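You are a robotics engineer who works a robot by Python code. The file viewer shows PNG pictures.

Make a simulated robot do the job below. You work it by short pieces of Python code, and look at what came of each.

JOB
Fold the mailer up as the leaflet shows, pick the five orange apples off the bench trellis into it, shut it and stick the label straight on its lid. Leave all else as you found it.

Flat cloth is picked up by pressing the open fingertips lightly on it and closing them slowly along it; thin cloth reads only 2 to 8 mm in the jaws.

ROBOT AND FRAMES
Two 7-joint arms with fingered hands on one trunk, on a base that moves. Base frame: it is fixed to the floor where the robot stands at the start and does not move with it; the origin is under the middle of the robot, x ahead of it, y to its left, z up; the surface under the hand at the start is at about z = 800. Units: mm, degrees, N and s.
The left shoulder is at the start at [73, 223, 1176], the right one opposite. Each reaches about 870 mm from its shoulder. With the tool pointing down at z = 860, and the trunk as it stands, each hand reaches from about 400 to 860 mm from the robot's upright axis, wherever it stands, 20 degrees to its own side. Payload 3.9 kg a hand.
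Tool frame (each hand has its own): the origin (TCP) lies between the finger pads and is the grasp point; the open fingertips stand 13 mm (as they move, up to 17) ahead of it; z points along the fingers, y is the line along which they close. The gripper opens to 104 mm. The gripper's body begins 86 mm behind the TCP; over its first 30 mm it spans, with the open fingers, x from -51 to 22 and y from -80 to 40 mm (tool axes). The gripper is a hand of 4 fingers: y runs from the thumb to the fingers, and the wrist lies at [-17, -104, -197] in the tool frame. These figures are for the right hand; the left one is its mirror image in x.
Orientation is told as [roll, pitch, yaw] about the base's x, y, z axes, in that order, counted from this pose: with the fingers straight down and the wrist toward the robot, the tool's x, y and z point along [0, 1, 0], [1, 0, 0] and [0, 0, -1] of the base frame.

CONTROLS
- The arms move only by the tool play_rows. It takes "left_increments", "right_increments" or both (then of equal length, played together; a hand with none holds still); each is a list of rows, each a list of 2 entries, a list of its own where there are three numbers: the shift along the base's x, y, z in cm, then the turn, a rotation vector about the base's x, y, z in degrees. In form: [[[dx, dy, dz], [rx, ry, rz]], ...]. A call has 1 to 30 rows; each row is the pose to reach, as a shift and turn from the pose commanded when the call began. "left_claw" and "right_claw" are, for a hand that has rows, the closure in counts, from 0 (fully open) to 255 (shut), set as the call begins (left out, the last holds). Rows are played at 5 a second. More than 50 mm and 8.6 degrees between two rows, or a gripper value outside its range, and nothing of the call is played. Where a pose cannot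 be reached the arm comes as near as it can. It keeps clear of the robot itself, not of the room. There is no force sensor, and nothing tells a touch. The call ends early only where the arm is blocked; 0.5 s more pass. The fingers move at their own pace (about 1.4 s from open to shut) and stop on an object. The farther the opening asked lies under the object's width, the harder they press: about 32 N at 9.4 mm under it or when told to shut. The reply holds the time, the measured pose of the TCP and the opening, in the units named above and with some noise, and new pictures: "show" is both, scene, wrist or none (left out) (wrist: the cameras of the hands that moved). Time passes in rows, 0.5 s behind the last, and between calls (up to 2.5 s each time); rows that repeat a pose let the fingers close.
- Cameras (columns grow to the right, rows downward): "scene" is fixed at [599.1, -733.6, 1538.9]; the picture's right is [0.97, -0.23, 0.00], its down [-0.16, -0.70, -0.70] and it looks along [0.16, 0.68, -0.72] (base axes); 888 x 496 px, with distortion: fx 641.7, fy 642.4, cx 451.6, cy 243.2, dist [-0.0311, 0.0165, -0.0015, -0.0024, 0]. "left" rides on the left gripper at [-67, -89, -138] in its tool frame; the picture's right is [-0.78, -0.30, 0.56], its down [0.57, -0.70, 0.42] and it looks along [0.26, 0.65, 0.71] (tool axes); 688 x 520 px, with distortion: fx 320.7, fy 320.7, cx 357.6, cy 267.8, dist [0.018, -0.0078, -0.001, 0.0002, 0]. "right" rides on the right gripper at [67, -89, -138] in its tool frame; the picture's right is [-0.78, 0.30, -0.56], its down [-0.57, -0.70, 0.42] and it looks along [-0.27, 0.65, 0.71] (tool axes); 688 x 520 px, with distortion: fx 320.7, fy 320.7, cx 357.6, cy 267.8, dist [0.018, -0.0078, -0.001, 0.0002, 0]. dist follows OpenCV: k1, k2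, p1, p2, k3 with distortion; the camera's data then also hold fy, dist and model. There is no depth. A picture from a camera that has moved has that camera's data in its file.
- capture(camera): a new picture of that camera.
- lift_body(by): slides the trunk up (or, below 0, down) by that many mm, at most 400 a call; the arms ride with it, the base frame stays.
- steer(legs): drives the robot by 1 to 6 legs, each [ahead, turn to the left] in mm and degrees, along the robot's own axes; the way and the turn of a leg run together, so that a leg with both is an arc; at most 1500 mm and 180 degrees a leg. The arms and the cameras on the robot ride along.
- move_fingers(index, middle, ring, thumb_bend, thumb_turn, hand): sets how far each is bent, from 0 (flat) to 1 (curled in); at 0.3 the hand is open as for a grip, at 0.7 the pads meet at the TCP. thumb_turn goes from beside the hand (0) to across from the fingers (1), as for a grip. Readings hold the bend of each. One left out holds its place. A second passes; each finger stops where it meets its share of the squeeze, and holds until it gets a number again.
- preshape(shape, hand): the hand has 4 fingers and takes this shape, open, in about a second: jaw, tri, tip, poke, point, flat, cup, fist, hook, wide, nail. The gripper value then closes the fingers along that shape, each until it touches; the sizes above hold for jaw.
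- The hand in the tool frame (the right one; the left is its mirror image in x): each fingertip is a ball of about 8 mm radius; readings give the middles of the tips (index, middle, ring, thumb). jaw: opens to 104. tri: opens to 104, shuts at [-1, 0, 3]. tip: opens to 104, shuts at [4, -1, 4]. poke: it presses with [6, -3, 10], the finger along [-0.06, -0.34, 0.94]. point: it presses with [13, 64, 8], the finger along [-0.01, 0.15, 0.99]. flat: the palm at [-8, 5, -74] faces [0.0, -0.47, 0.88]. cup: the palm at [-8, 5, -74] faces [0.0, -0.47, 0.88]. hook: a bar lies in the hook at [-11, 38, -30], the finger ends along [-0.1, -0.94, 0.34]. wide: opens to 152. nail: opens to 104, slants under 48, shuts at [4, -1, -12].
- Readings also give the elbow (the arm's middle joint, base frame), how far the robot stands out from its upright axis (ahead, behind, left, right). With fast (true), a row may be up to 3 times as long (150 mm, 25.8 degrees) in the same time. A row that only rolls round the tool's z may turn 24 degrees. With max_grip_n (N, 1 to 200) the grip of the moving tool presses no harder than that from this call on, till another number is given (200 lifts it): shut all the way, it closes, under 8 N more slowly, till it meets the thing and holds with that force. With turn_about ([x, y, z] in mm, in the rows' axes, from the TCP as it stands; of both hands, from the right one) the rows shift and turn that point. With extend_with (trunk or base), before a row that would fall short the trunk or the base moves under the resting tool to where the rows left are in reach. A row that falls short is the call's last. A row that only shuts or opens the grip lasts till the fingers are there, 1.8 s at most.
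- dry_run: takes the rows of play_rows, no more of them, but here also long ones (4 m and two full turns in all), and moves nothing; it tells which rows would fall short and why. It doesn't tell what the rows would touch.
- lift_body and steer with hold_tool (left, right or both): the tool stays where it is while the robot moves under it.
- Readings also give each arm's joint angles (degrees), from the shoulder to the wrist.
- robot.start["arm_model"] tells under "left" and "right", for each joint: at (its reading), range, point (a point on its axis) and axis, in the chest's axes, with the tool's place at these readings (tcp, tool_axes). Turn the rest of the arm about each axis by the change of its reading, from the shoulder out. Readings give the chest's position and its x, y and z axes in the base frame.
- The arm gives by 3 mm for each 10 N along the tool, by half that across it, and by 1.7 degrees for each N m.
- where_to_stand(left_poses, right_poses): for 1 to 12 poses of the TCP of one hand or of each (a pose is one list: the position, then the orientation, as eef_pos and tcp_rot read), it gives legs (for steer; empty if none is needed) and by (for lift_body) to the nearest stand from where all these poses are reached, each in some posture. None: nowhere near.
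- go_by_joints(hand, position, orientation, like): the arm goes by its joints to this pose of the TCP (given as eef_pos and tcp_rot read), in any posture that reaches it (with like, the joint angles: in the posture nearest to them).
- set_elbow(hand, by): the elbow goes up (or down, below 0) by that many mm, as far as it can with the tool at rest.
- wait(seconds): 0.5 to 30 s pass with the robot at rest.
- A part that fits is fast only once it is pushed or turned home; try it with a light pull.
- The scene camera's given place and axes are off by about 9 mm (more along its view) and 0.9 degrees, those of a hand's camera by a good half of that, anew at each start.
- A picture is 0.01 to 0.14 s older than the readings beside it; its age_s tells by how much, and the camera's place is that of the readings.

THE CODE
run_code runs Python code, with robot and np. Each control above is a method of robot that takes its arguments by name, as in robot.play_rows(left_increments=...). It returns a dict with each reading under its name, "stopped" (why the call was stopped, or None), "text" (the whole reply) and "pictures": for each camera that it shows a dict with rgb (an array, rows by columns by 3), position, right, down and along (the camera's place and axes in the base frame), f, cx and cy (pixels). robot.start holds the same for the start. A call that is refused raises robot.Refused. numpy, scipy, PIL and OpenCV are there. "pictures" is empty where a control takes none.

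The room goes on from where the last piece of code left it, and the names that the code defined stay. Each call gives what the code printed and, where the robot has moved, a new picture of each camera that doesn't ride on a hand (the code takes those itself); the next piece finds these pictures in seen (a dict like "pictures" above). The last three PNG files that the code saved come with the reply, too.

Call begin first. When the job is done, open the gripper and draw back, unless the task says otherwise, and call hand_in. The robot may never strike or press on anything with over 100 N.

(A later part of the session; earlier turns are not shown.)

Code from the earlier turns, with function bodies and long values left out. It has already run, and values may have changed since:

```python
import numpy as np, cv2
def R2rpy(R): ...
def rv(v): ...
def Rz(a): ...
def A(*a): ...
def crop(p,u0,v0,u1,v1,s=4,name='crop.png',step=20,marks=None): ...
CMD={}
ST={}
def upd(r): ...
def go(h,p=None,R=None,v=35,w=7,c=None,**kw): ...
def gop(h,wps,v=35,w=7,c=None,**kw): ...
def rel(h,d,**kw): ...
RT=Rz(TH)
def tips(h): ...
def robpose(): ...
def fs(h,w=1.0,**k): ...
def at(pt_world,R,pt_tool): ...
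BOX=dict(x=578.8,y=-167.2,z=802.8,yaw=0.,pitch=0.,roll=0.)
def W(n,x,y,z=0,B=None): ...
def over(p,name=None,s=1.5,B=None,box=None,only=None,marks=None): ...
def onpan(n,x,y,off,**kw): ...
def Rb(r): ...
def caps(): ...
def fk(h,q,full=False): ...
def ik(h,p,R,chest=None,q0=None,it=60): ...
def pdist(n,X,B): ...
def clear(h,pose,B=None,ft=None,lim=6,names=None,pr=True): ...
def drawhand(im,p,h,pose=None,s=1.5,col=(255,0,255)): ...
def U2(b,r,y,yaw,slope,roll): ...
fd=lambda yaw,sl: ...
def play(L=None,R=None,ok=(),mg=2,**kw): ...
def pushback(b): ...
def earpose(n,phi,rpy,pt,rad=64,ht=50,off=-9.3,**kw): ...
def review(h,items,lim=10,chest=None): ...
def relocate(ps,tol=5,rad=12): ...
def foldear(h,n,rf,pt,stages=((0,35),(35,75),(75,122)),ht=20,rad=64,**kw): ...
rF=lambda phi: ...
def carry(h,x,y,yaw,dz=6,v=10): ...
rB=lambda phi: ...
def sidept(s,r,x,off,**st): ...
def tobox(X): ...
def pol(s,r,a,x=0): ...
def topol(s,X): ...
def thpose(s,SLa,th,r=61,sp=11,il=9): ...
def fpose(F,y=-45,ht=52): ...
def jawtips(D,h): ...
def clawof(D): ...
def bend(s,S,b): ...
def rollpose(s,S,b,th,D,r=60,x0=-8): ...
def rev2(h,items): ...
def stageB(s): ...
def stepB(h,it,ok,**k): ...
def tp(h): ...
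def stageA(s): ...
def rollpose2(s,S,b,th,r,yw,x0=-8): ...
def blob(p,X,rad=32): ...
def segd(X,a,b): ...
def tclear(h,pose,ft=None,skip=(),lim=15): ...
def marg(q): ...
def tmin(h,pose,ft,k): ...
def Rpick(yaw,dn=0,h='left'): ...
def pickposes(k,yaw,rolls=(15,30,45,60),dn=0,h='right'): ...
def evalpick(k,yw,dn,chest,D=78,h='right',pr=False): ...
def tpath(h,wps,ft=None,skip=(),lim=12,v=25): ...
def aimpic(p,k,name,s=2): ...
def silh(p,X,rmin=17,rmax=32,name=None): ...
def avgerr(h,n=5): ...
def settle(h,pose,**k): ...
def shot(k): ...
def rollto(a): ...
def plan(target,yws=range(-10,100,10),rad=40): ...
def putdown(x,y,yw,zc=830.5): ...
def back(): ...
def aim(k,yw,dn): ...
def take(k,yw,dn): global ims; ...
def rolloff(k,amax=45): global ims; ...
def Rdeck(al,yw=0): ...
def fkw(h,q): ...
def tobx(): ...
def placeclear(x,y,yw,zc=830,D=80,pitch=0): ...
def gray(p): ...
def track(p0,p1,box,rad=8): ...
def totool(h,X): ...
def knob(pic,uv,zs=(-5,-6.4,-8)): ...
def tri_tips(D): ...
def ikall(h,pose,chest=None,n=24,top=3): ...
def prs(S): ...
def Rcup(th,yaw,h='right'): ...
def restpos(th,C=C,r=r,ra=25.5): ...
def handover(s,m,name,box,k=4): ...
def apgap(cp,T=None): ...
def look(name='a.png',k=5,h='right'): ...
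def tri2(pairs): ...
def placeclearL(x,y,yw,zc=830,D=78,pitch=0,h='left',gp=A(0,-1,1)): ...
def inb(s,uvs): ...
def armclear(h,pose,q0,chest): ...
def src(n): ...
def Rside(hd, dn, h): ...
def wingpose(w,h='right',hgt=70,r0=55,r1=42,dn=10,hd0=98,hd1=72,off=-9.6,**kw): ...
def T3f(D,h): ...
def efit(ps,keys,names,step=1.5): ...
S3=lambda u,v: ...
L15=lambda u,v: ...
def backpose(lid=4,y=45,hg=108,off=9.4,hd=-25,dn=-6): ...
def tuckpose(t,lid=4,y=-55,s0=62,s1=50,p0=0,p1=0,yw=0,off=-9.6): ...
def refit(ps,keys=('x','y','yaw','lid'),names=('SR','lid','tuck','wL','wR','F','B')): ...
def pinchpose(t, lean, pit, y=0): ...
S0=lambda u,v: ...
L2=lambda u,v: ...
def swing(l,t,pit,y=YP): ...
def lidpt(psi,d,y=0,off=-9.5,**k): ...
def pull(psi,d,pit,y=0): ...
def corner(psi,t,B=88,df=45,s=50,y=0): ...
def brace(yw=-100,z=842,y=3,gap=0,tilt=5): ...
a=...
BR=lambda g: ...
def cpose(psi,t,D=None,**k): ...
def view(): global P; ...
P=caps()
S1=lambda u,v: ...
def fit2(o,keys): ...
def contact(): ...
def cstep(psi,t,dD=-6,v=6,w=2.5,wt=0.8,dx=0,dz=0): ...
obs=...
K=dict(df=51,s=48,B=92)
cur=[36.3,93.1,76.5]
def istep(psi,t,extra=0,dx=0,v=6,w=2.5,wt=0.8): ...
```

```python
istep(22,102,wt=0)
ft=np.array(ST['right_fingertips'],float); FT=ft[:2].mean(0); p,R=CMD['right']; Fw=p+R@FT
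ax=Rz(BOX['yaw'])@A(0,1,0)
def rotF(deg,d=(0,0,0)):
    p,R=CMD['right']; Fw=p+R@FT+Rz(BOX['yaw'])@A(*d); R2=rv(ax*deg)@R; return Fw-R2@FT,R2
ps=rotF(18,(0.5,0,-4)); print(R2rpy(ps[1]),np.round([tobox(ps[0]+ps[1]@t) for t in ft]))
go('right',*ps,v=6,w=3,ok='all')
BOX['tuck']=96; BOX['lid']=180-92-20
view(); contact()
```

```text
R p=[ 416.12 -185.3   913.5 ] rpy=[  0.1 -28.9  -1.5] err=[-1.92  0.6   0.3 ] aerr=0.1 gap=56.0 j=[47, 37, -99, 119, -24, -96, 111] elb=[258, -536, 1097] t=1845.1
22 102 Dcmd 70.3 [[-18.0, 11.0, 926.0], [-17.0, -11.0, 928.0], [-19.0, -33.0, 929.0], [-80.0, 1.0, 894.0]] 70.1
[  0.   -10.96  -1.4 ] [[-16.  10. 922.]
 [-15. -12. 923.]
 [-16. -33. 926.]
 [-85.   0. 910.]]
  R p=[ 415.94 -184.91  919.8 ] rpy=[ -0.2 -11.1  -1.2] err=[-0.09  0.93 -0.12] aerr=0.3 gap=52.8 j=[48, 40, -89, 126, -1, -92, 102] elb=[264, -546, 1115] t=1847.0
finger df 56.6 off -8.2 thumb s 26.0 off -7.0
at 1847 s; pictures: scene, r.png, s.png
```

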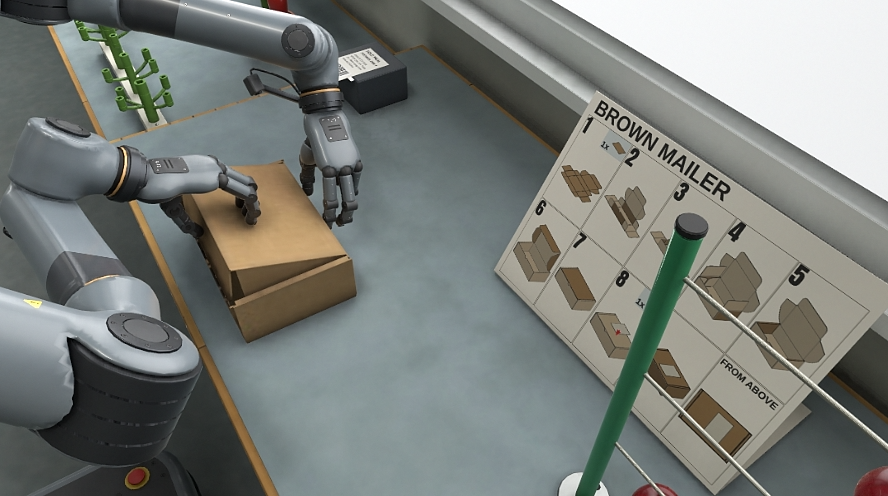

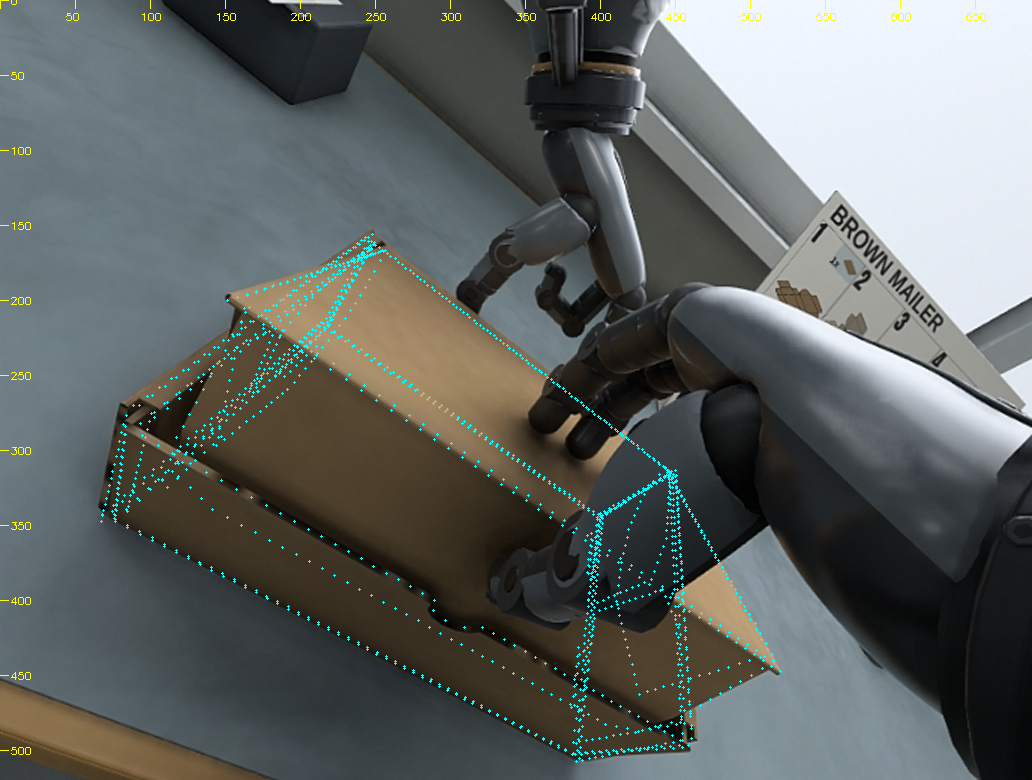

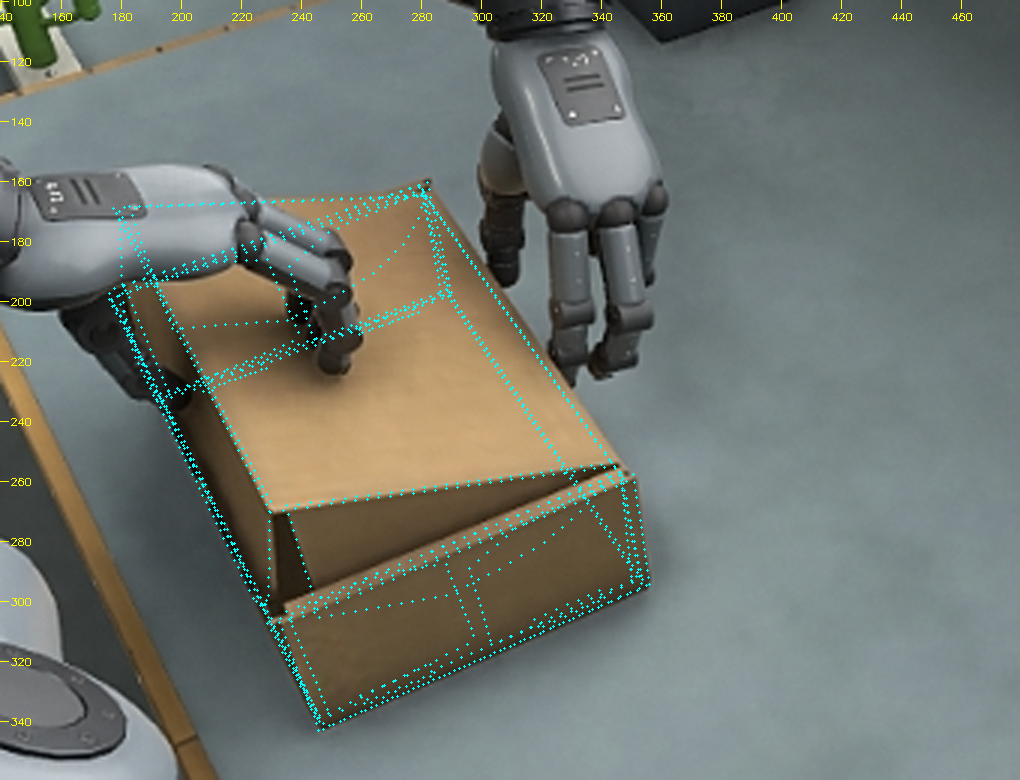

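```python
go('left',*BR(8),ok='all')
fs('right',w=0.5,thumb_bend=0.33)
ft=np.array(ST['right_fingertips'],float); FT=ft[:2].mean(0)
def lidF(psi,df=56,off=-8): return onpan('lid',318.2-df,-1,off,B=91,lid=180-91-psi)
def lpose(psi,pit,**k): return at(lidF(psi,**k),Rb([0,pit,0]),FT)
w=[lpose(19,-6),lpose(15,0),lpose(11,4),lpose(8,6)]
for ps in w: print(np.round([tobox(ps[0]+ps[1]@t) for t in ft]).tolist())
gop('right',w,v=5,w=3,ok='all')
BOX['B']=91; BOX['lid']=180-91-8; BOX['tuck']=88
view(); contact()
```

```text
L p=[ 575.82 -175.74  863.4 ] rpy=[-14.2   1.2 -87.7] err=[ 0.5  -0.38 -0.19] aerr=0.4 gap=65.9 j=[65, 22, -65, 48, 109, -68, -58] elb=[335, 61, 1165] t=1847.7
{'thumb_bend': 0.33} [0.49, 0.5, 0.49, 0.36, 1.0] [[9.8, 35.4, 4.4], [-11.2, 33.7, 2.9], [-32.9, 35.0, 1.0], [-3.3, -55.2, 1.9]]
[[-14.0, 10.0, 920.0], [-15.0, -11.0, 922.0], [-14.0, -33.0, 924.0], [-104.0, -4.0, 913.0]]
[[-16.0, 9.0, 914.0], [-18.0, -12.0, 915.0], [-17.0, -33.0, 917.0], [-107.0, -4.0, 916.0]]
[[-18.0, 9.0, 907.0], [-20.0, -12.0, 908.0], [-19.0, -33.0, 910.0], [-109.0, -4.0, 916.0]]
[[-20.0, 10.0, 902.0], [-21.0, -12.0, 903.0], [-20.0, -33.0, 905.0], [-110.0, -4.0, 913.0]]
  R p=[ 412.22 -185.79  909.6 ] rpy=[-0.   5.7 -1.6] err=[0.34 0.04 0.02] aerr=0.4 gap=76.7 j=[48, 40, -80, 124, 22, -90, 96] elb=[271, -544, 1116] t=1851.1
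finger df 55.8 off -7.7 thumb s -5.4 off -33.4
at 1851 s; pictures: scene, r.png, s.png
```

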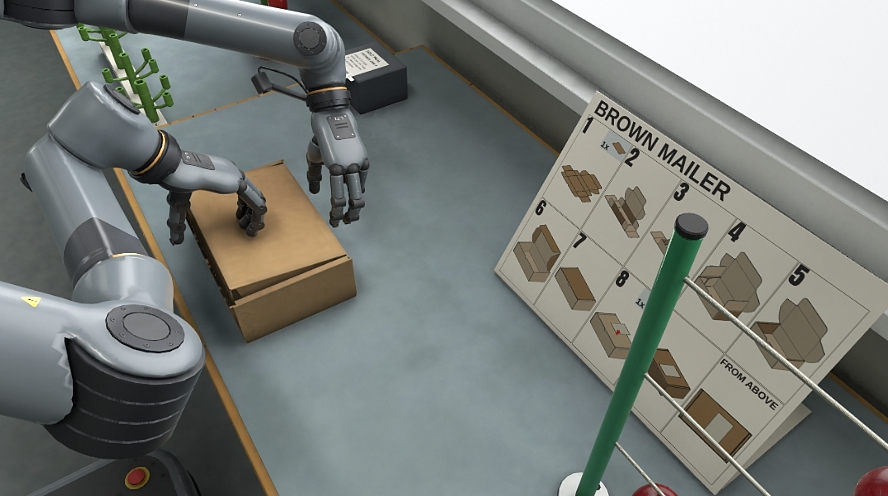

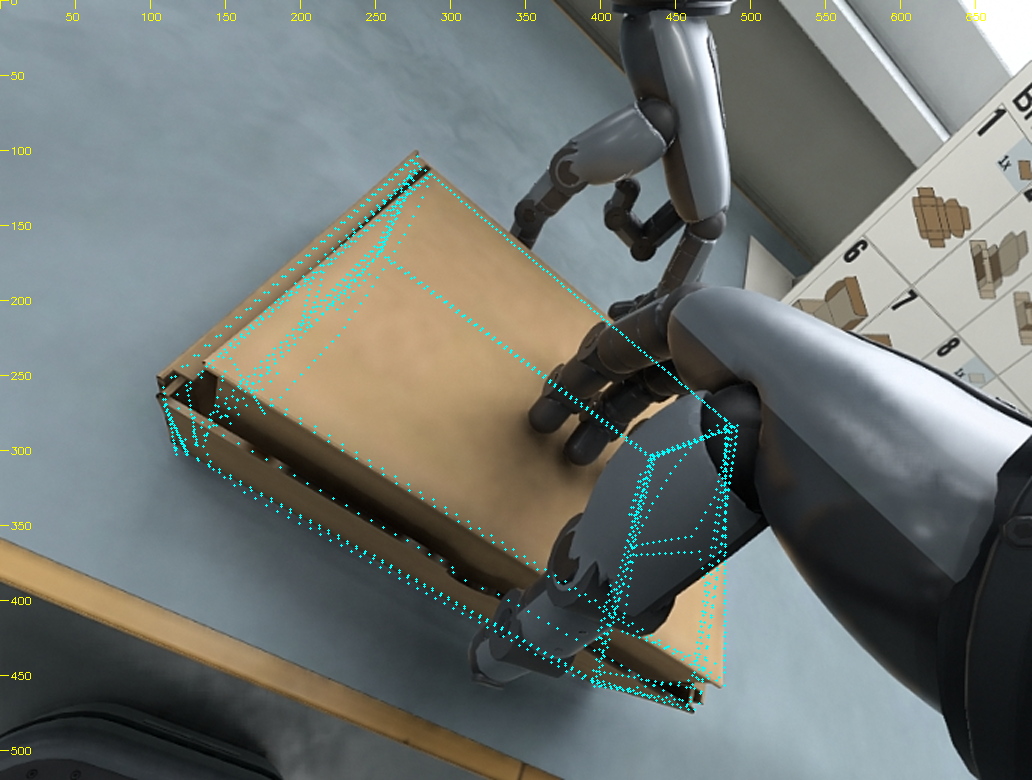

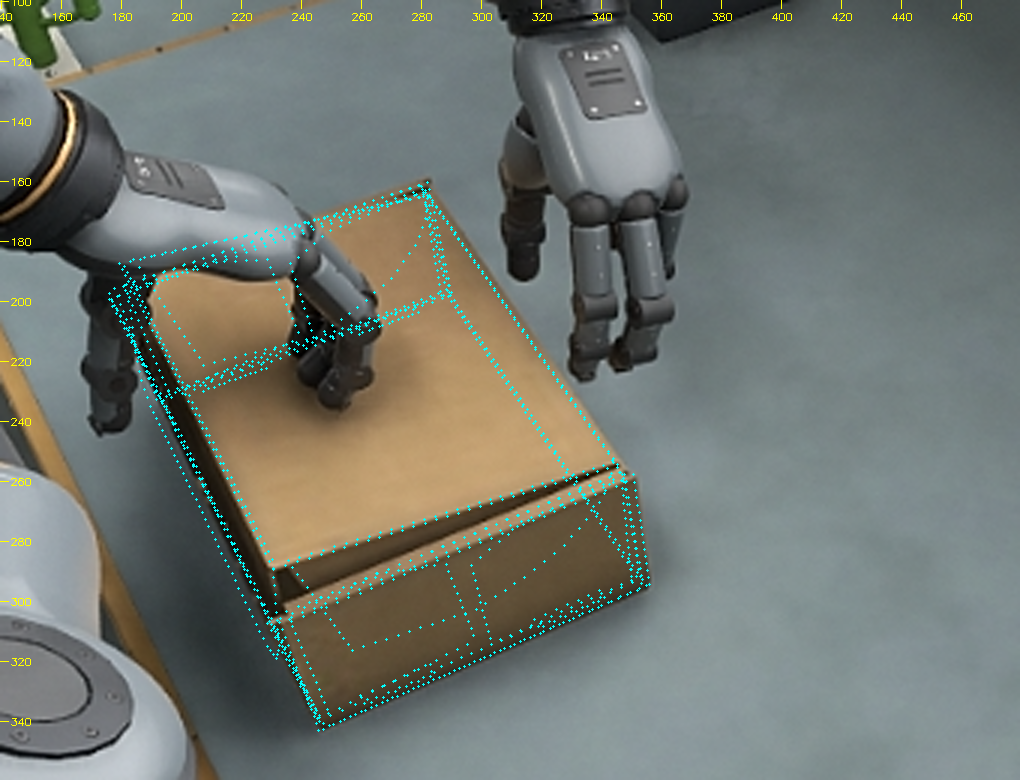

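```python
w=[lpose(4,6),lpose(1,6)]
gop('right',w,v=3,w=3,ok='all')
print(np.round([tobox(t) for t in tips('right')],1).tolist(),ST['right_fingertips'])
go('right',*lpose(-1.5,6),v=2,ok='all')
print(np.round([tobox(t) for t in tips('right')],1).tolist(),ST['right_fingertips'])
BOX['lid']=180-91+1; BOX['tuck']=88
view(); contact(); crop(P[0],0,0,688,520,1.5,'l.png',50);
```

```text
R p=[ 409.81 -184.81  896.8 ] rpy=[ 0.   5.6 -1.6] err=[-0.09  0.97 -0.37] aerr=0.5 gap=77.0 j=[47, 40, -81, 123, 20, -89, 96] elb=[264, -543, 1114] t=1852.4
[[-21.8, 10.3, 889.0], [-24.7, -10.5, 889.7], [-22.0, -32.4, 892.4], [-111.8, -2.4, 900.3]] [[9.8, 35.4, 4.4], [-11.0, 32.5, 3.9], [-32.9, 35.0, 1.0], [-3.3, -55.2, 1.9]]
  R p=[ 408.32 -183.63  894.3 ] rpy=[ 0.3  5.5 -1.6] err=[-1.24  2.14  1.61] aerr=0.6 gap=77.0 j=[47, 40, -81, 123, 19, -88, 96] elb=[263, -545, 1112] t=1853.4
[[-22.9, 11.7, 887.9], [-26.2, -9.3, 887.2], [-23.6, -31.2, 889.8], [-113.3, -1.3, 897.7]] [[10.0, 35.7, 3.0], [-11.0, 32.5, 3.9], [-32.9, 35.0, 1.0], [-3.3, -55.2, 1.9]]
finger df 54.3 off -9.3 thumb s -19.9 off -34.8
at 1853 s; pictures: scene, r.png, s.png, l.png
```

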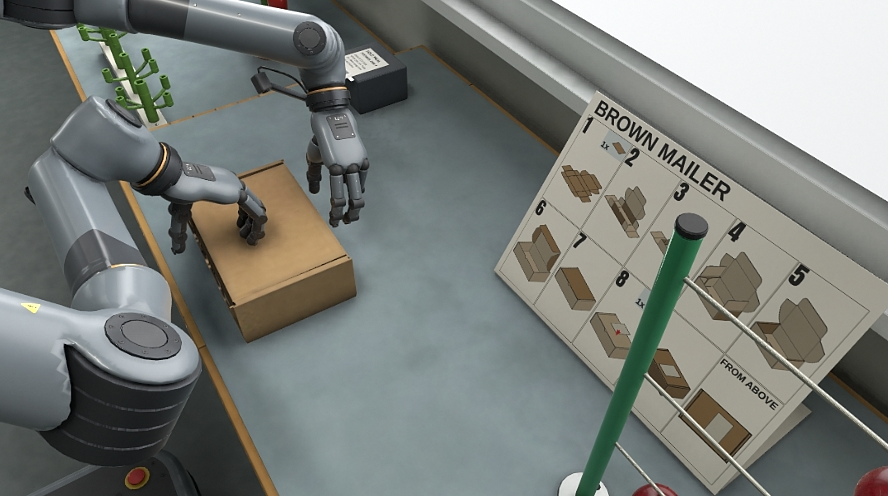

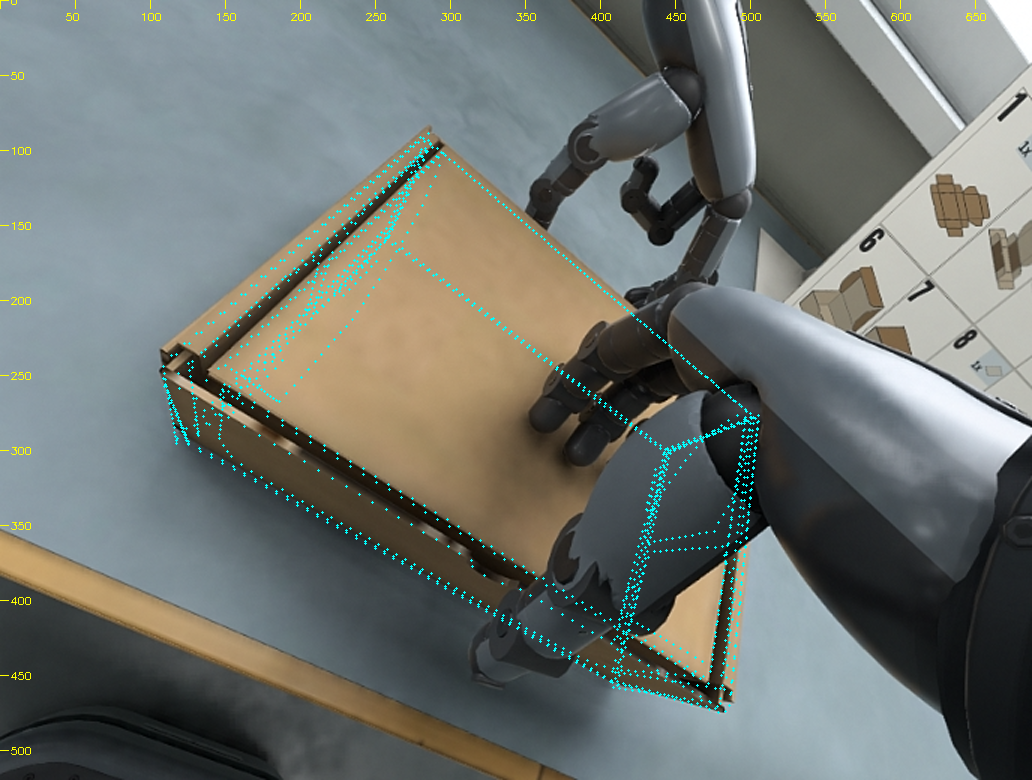

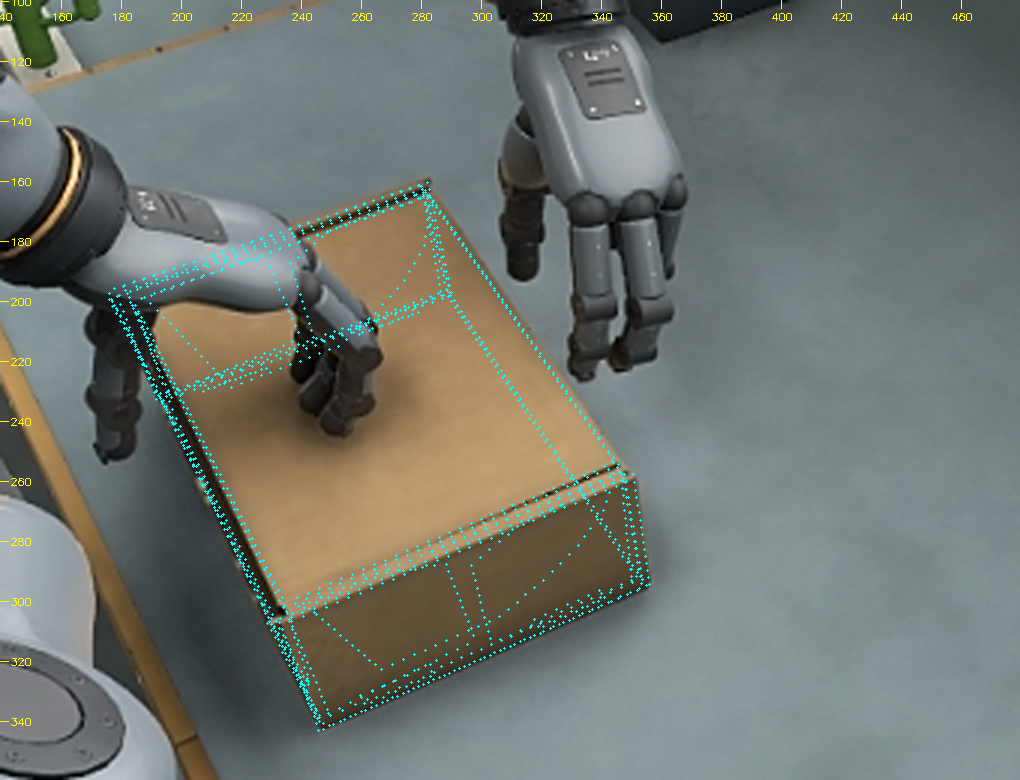

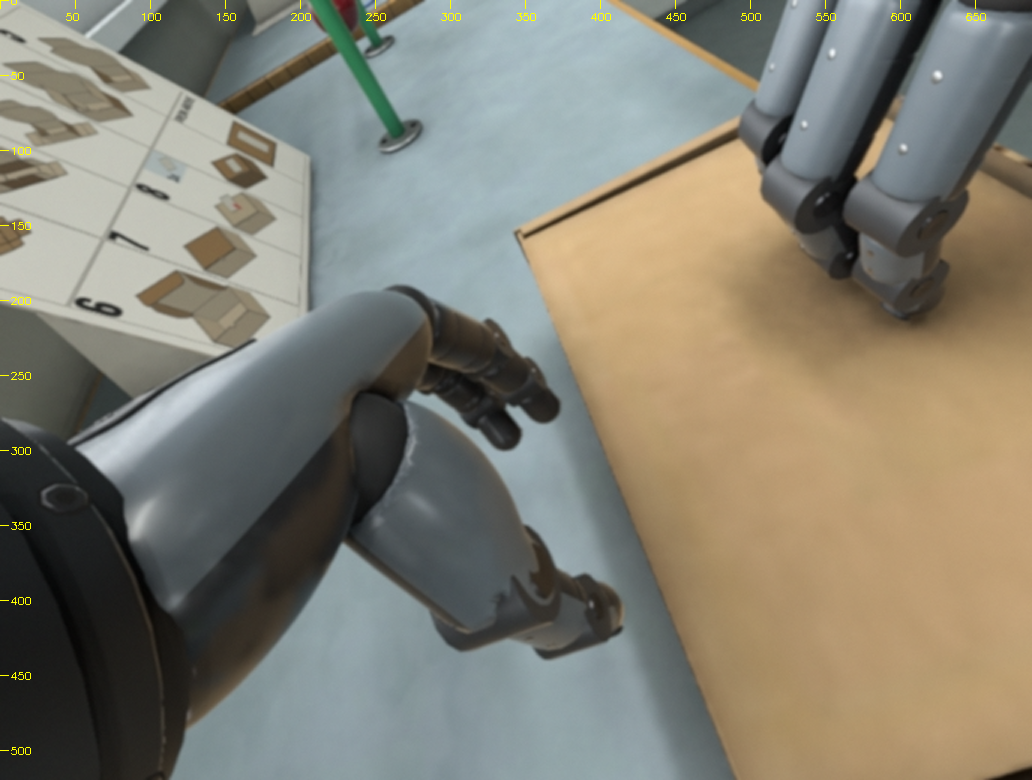

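```python
upd(robot.wait(seconds=1.5))
rel('right',(0,0,12),v=2,ok='all')
rel('right',(0,0,18),v=6,ok='all')
upd(robot.wait(seconds=2))
view(); crop(P[0],0,0,688,520,1.5,'l.png',50);
```

```text
R p=[ 408.36 -184.39  902.  ] rpy=[ 0.1  5.9 -1.5] err=[-1.2   1.38 -2.69] aerr=0.2 gap=76.1 j=[48, 40, -81, 124, 21, -89, 96] elb=[265, -546, 1120] t=1856.4
  R p=[ 409.35 -184.    921.1 ] rpy=[ 0.1  5.8 -1.4] err=[-0.21  1.77 -1.59] aerr=0.2 gap=76.1 j=[49, 41, -79, 126, 23, -91, 95] elb=[272, -545, 1125] t=1857.4
at 1859 s; pictures: scene, r.png, s.png, l.png
```

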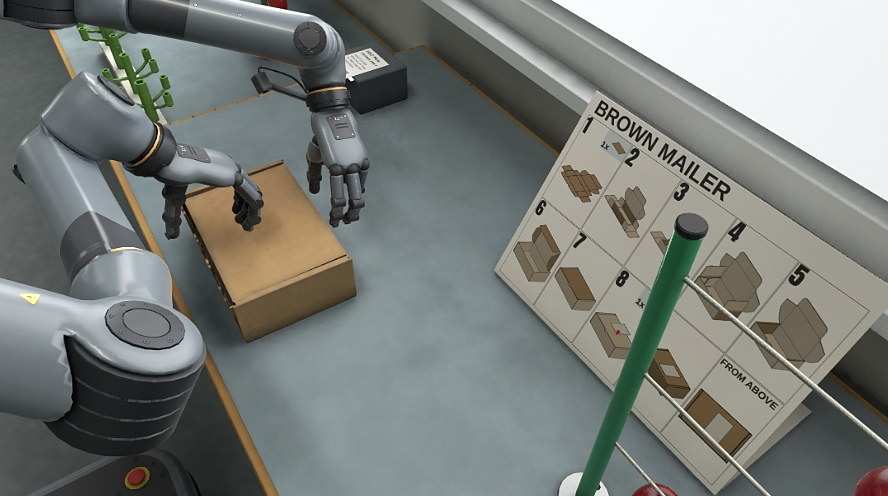

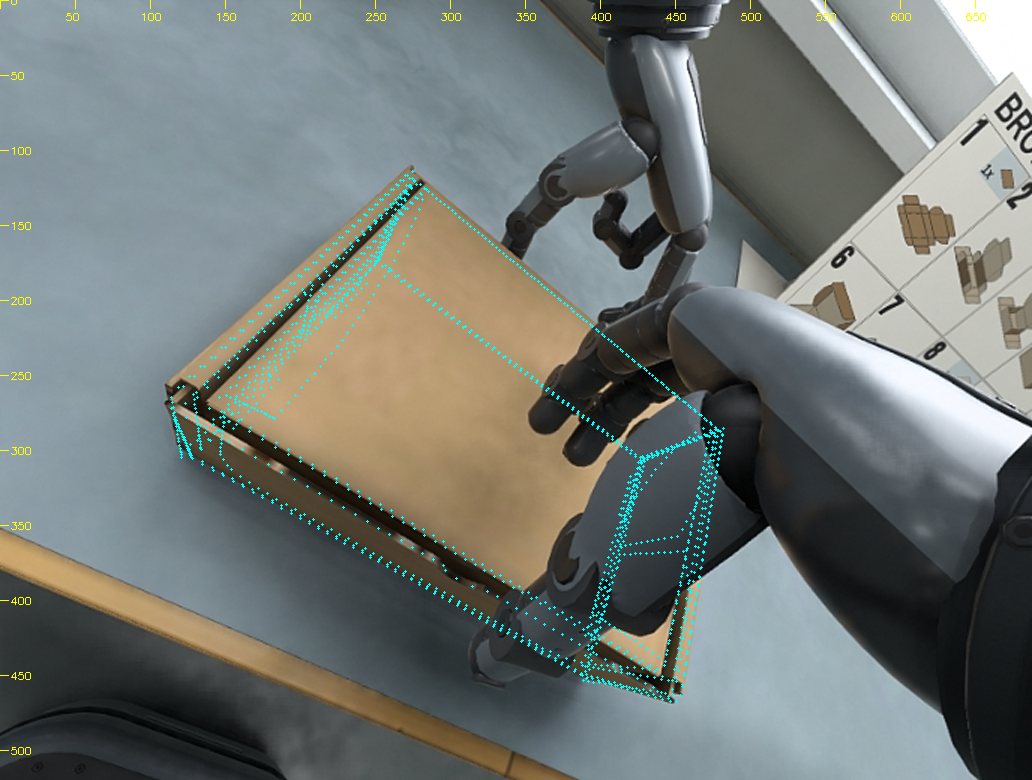

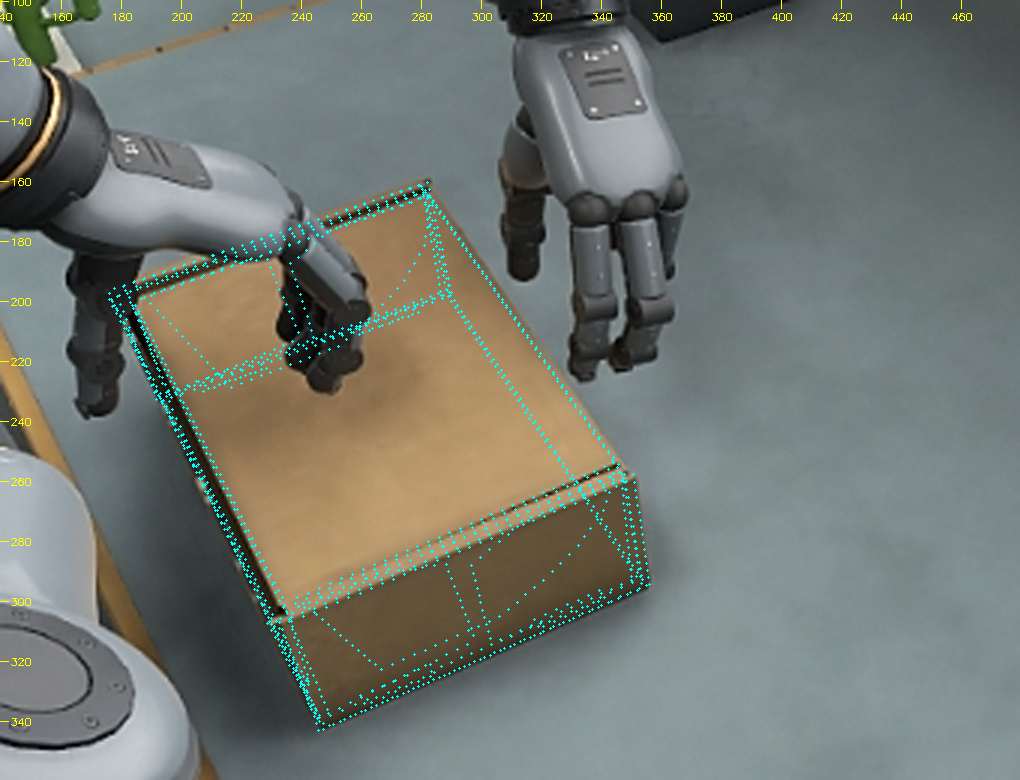

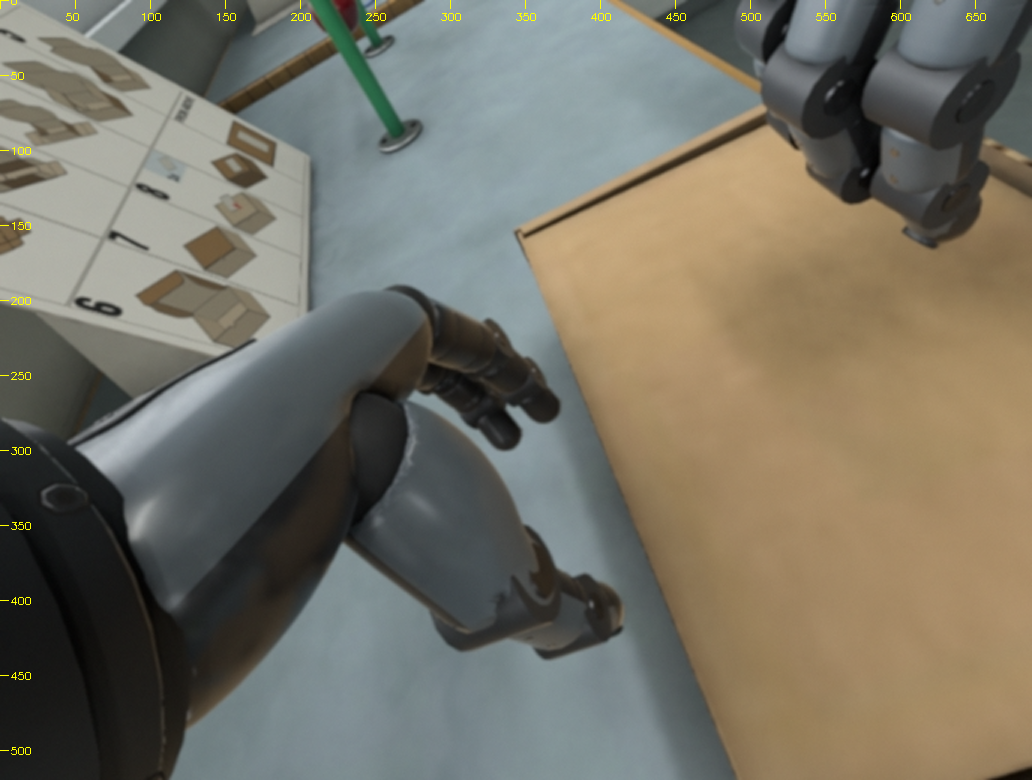

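```python
ft=np.array(ST['right_fingertips'],float); TH=ft[3]
def fpush(F,gap=0,r=58,pit=-25): 
    return at(onpan('F',-81.25-r,0,-9.4-gap,F=F),Rb([0,pit,0]),TH)
for F,g in ((85,10),(85,0),(91,0)):
    ps=fpush(F,g); B=dict(BOX); B['F']=F; print(np.round([tobox(ps[0]+ps[1]@t) for t in ft]).tolist(),round(marg(ik('right',*ps)[0])),end=' '); clear('right',ps,B=B,lim=8)
a=fpush(85,12)
go('left',*BR(0),ok='all')
gop('right',[(a[0]+A(0,0,35),a[1]),a,fpush(85,2)],v=15,w=5,mg=0)
go('right',*fpush(91.5),v=2,ok='all')
view(); crop(P[0],0,0,688,520,1.5,'l.png',50);
```

```text
Traceback (most recent call last):
  File "code311", line 5, in <module>
    ps=fpush(F,g); B=dict(BOX); B['F']=F; print(np.round([tobox(ps[0]+ps[1]@t) for t in ft]).tolist(),round(marg(ik('right',*ps)[0])),end=' '); clear('right',ps,B=B,lim=8)
                                                                                                                 ~~^^^^^^^^^^^^^
ValueError: setting an array element with a sequence. The requested array has an inhomogeneous shape after 1 dimensions. The detected shape was (3,) + inhomogeneous part.
at 1859 s; pictures: none, as the robot has not moved
```

```python
import traceback
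try: ik('right',*fpush(85,0))
except Exception: print(traceback.format_exc())
print(src('fk')); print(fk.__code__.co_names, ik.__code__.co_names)
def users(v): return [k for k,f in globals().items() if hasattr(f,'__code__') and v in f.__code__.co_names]
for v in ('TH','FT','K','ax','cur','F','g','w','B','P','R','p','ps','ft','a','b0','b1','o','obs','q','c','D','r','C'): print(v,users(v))
```

```text
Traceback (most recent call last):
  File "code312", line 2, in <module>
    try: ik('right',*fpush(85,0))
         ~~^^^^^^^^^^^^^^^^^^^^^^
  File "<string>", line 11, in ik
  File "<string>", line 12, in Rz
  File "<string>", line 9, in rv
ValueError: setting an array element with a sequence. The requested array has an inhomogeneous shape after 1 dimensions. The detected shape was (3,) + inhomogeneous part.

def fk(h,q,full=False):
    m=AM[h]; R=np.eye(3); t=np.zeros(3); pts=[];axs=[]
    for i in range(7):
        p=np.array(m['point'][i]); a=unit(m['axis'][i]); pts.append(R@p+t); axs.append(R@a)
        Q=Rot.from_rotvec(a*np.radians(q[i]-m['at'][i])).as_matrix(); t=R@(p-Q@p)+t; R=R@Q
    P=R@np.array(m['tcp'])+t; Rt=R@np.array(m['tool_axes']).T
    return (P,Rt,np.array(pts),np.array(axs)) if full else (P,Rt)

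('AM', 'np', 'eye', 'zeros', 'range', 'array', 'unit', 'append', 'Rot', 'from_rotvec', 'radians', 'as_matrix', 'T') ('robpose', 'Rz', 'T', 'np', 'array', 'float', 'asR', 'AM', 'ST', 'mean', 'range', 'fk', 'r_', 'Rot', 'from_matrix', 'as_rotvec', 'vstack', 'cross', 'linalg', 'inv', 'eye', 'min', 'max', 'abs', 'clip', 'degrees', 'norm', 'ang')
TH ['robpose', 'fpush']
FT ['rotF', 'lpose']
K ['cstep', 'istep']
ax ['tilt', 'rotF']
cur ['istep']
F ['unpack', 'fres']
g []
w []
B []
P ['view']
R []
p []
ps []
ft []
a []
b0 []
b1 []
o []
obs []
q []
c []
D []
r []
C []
at 1859 s; pictures: none, as the robot has not moved
```

```python
print(src('robpose')); print(src('tilt')); print(src('unpack')); print(RT); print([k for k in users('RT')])
```

```text
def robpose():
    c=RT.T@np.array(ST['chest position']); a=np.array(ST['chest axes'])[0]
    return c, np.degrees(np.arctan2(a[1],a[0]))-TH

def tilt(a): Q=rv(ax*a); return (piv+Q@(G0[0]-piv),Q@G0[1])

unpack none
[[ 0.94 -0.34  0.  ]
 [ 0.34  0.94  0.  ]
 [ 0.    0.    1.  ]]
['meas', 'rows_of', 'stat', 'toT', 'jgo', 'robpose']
at 1859 s; pictures: none, as the robot has not moved
```

```python
THB=TH.copy(); TH=float(np.degrees(np.arctan2(RT[1,0],RT[0,0]))); print(TH,robpose())
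def fpush(Fa,gap=0,r=58,pit=-25): 
    return at(onpan('F',-81.25-r,0,-9.4-gap,F=Fa),Rb([0,pit,0]),THB)
for Fa,g in ((85,10),(85,0),(91,0)):
    ps=fpush(Fa,g); B=dict(BOX); B['F']=Fa; print(np.round([tobox(ps[0]+ps[1]@t) for t in ft]).tolist(),round(marg(ik('right',*ps)[0])),end=' '); clear('right',ps,B=B,lim=8)
a=fpush(85,12)
go('left',*BR(0),ok='all')
gop('right',[(a[0]+A(0,0,35),a[1]),a,fpush(85,3)],v=15,w=5,mg=0)
go('right',*fpush(91.5),v=2,ok='all')
view(); crop(P[0],0,0,688,520,1.5,'l.png',50);
```

```text
19.999999999999996 (array([ -28.02, -187.21, 1261.  ]), np.float64(0.024227536354324286))
[[-23.0, 13.0, 894.0], [-26.0, -8.0, 893.0], [-24.0, -30.0, 897.0], [-106.0, 0.0, 858.0]] 31     lid:mid3=6
[[-13.0, 13.0, 895.0], [-16.0, -8.0, 894.0], [-14.0, -30.0, 897.0], [-96.0, -0.0, 859.0]] 32     F:th3=0 lid:mid3=6 tuck:th3=7
[[-7.0, 13.0, 896.0], [-10.0, -8.0, 895.0], [-8.0, -30.0, 899.0], [-90.0, 0.0, 860.0]] 32     F:th3=0 tuck:th3=1 lid:mid3=7
  L p=[ 566.06 -175.06  862.2 ] rpy=[-14.3   1.2 -87.7] err=[-1.26  0.1  -1.39] aerr=0.5 gap=65.9 j=[64, 24, -66, 54, 109, -67, -55] elb=[327, 77, 1165] t=1860.1
  R p=[ 416.89 -181.43  880.7 ] rpy=[  0.1 -24.9  -1.1] err=[ 0.    0.92 -2.63] aerr=0.3 gap=76.1 j=[46, 36, -100, 116, -20, -92, 112] elb=[260, -531, 1096] t=1862.6
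  R p=[ 425.9  -182.68  884.  ] rpy=[  0.2 -24.8  -1.1] err=[-0.51 -0.11 -0.88] aerr=0.4 gap=74.8 j=[47, 37, -99, 115, -20, -91, 112] elb=[260, -531, 1102] t=1864.1
at 1864 s; pictures: scene, r.png, s.png, l.png
```

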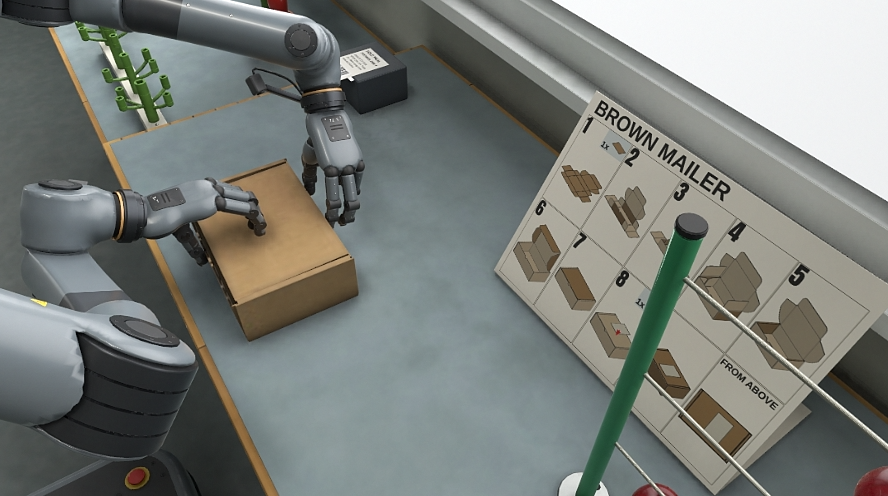

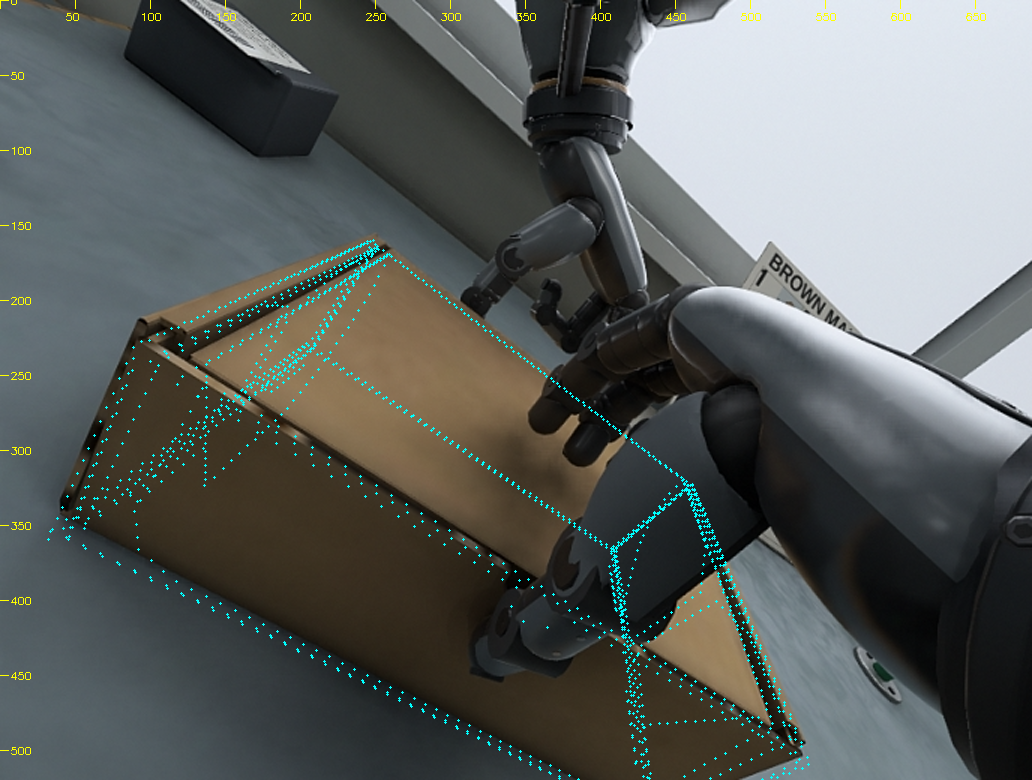

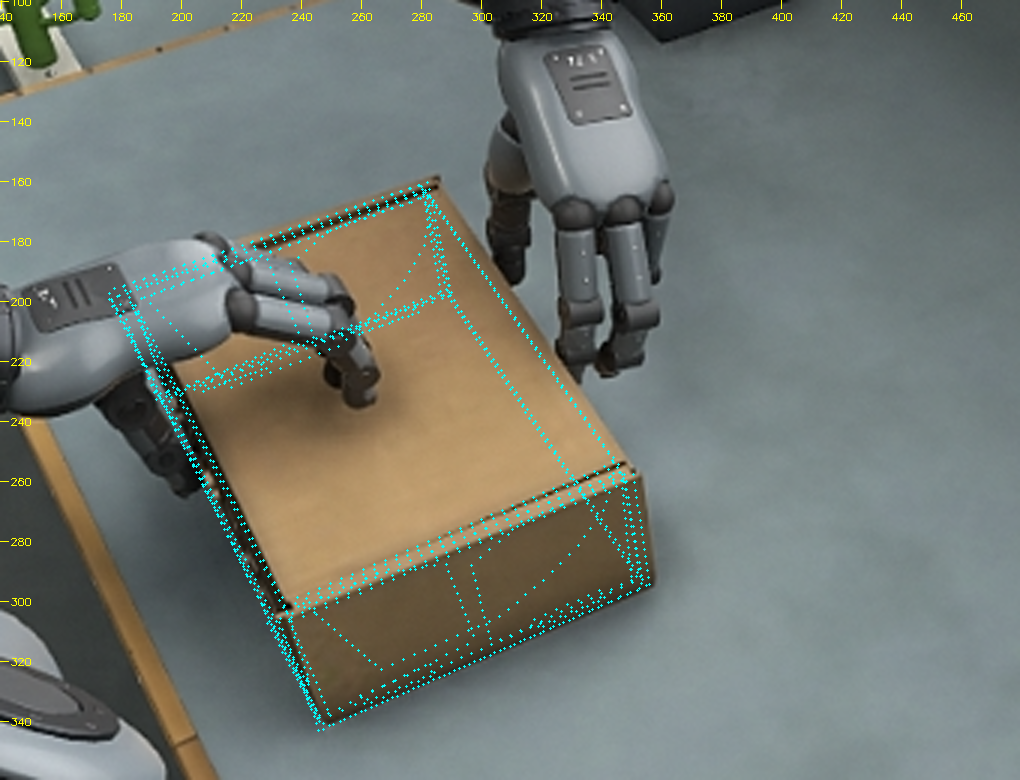

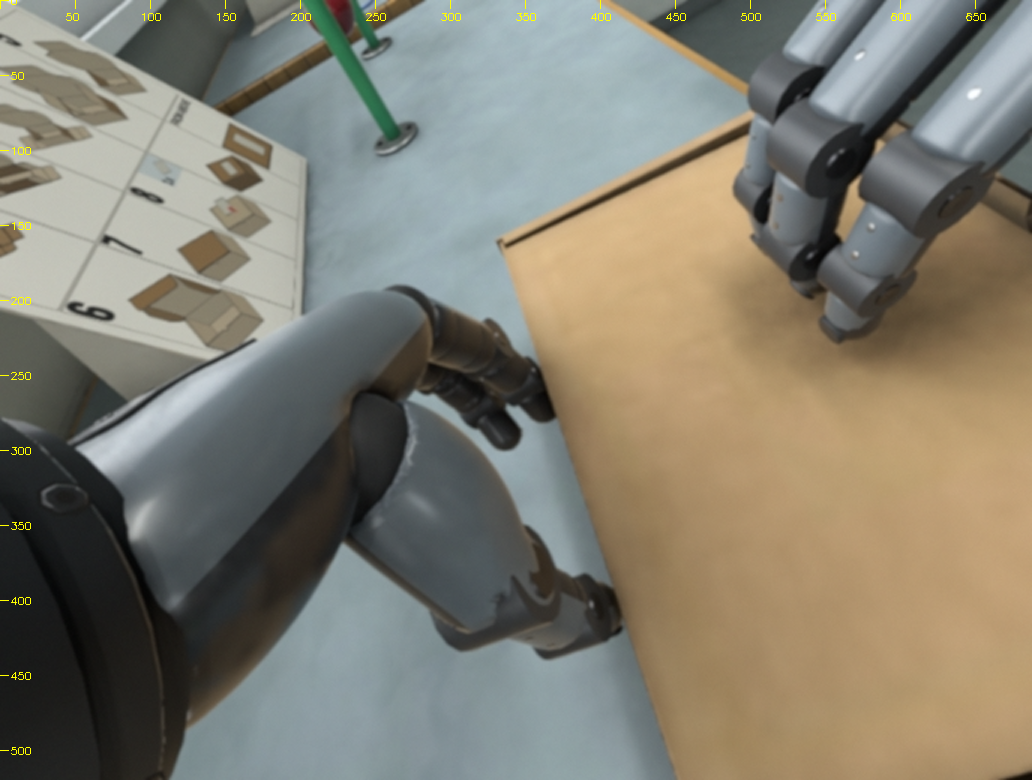

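```python
rel('right',Rz(BOX['yaw'])@A(4.5,0,0),v=1.5,ok='all')
P=caps(); crop(P[1],0,0,688,520,1.5,'r0.png',50)
rel('right',Rz(BOX['yaw'])@A(-16,0,3),v=4,ok='all')
P=caps(); crop(P[1],0,0,688,520,1.5,'r.png',50); crop(P[2],140,100,480,360,3,'s.png',20);
```

```text
R p=[ 428.93 -181.98  884.2 ] rpy=[  0.3 -24.6  -1.3] err=[-1.99  0.7  -0.68] aerr=0.5 gap=73.7 j=[47, 37, -99, 115, -19, -90, 112] elb=[263, -532, 1099] t=1866.4
  R p=[ 415.19 -181.13  884.7 ] rpy=[  0.1 -24.8  -1.2] err=[ 0.27  1.17 -3.18] aerr=0.3 gap=63.7 j=[47, 37, -100, 117, -20, -93, 112] elb=[262, -532, 1098] t=1867.9
at 1868 s; pictures: scene, r0.png, r.png, s.png
```

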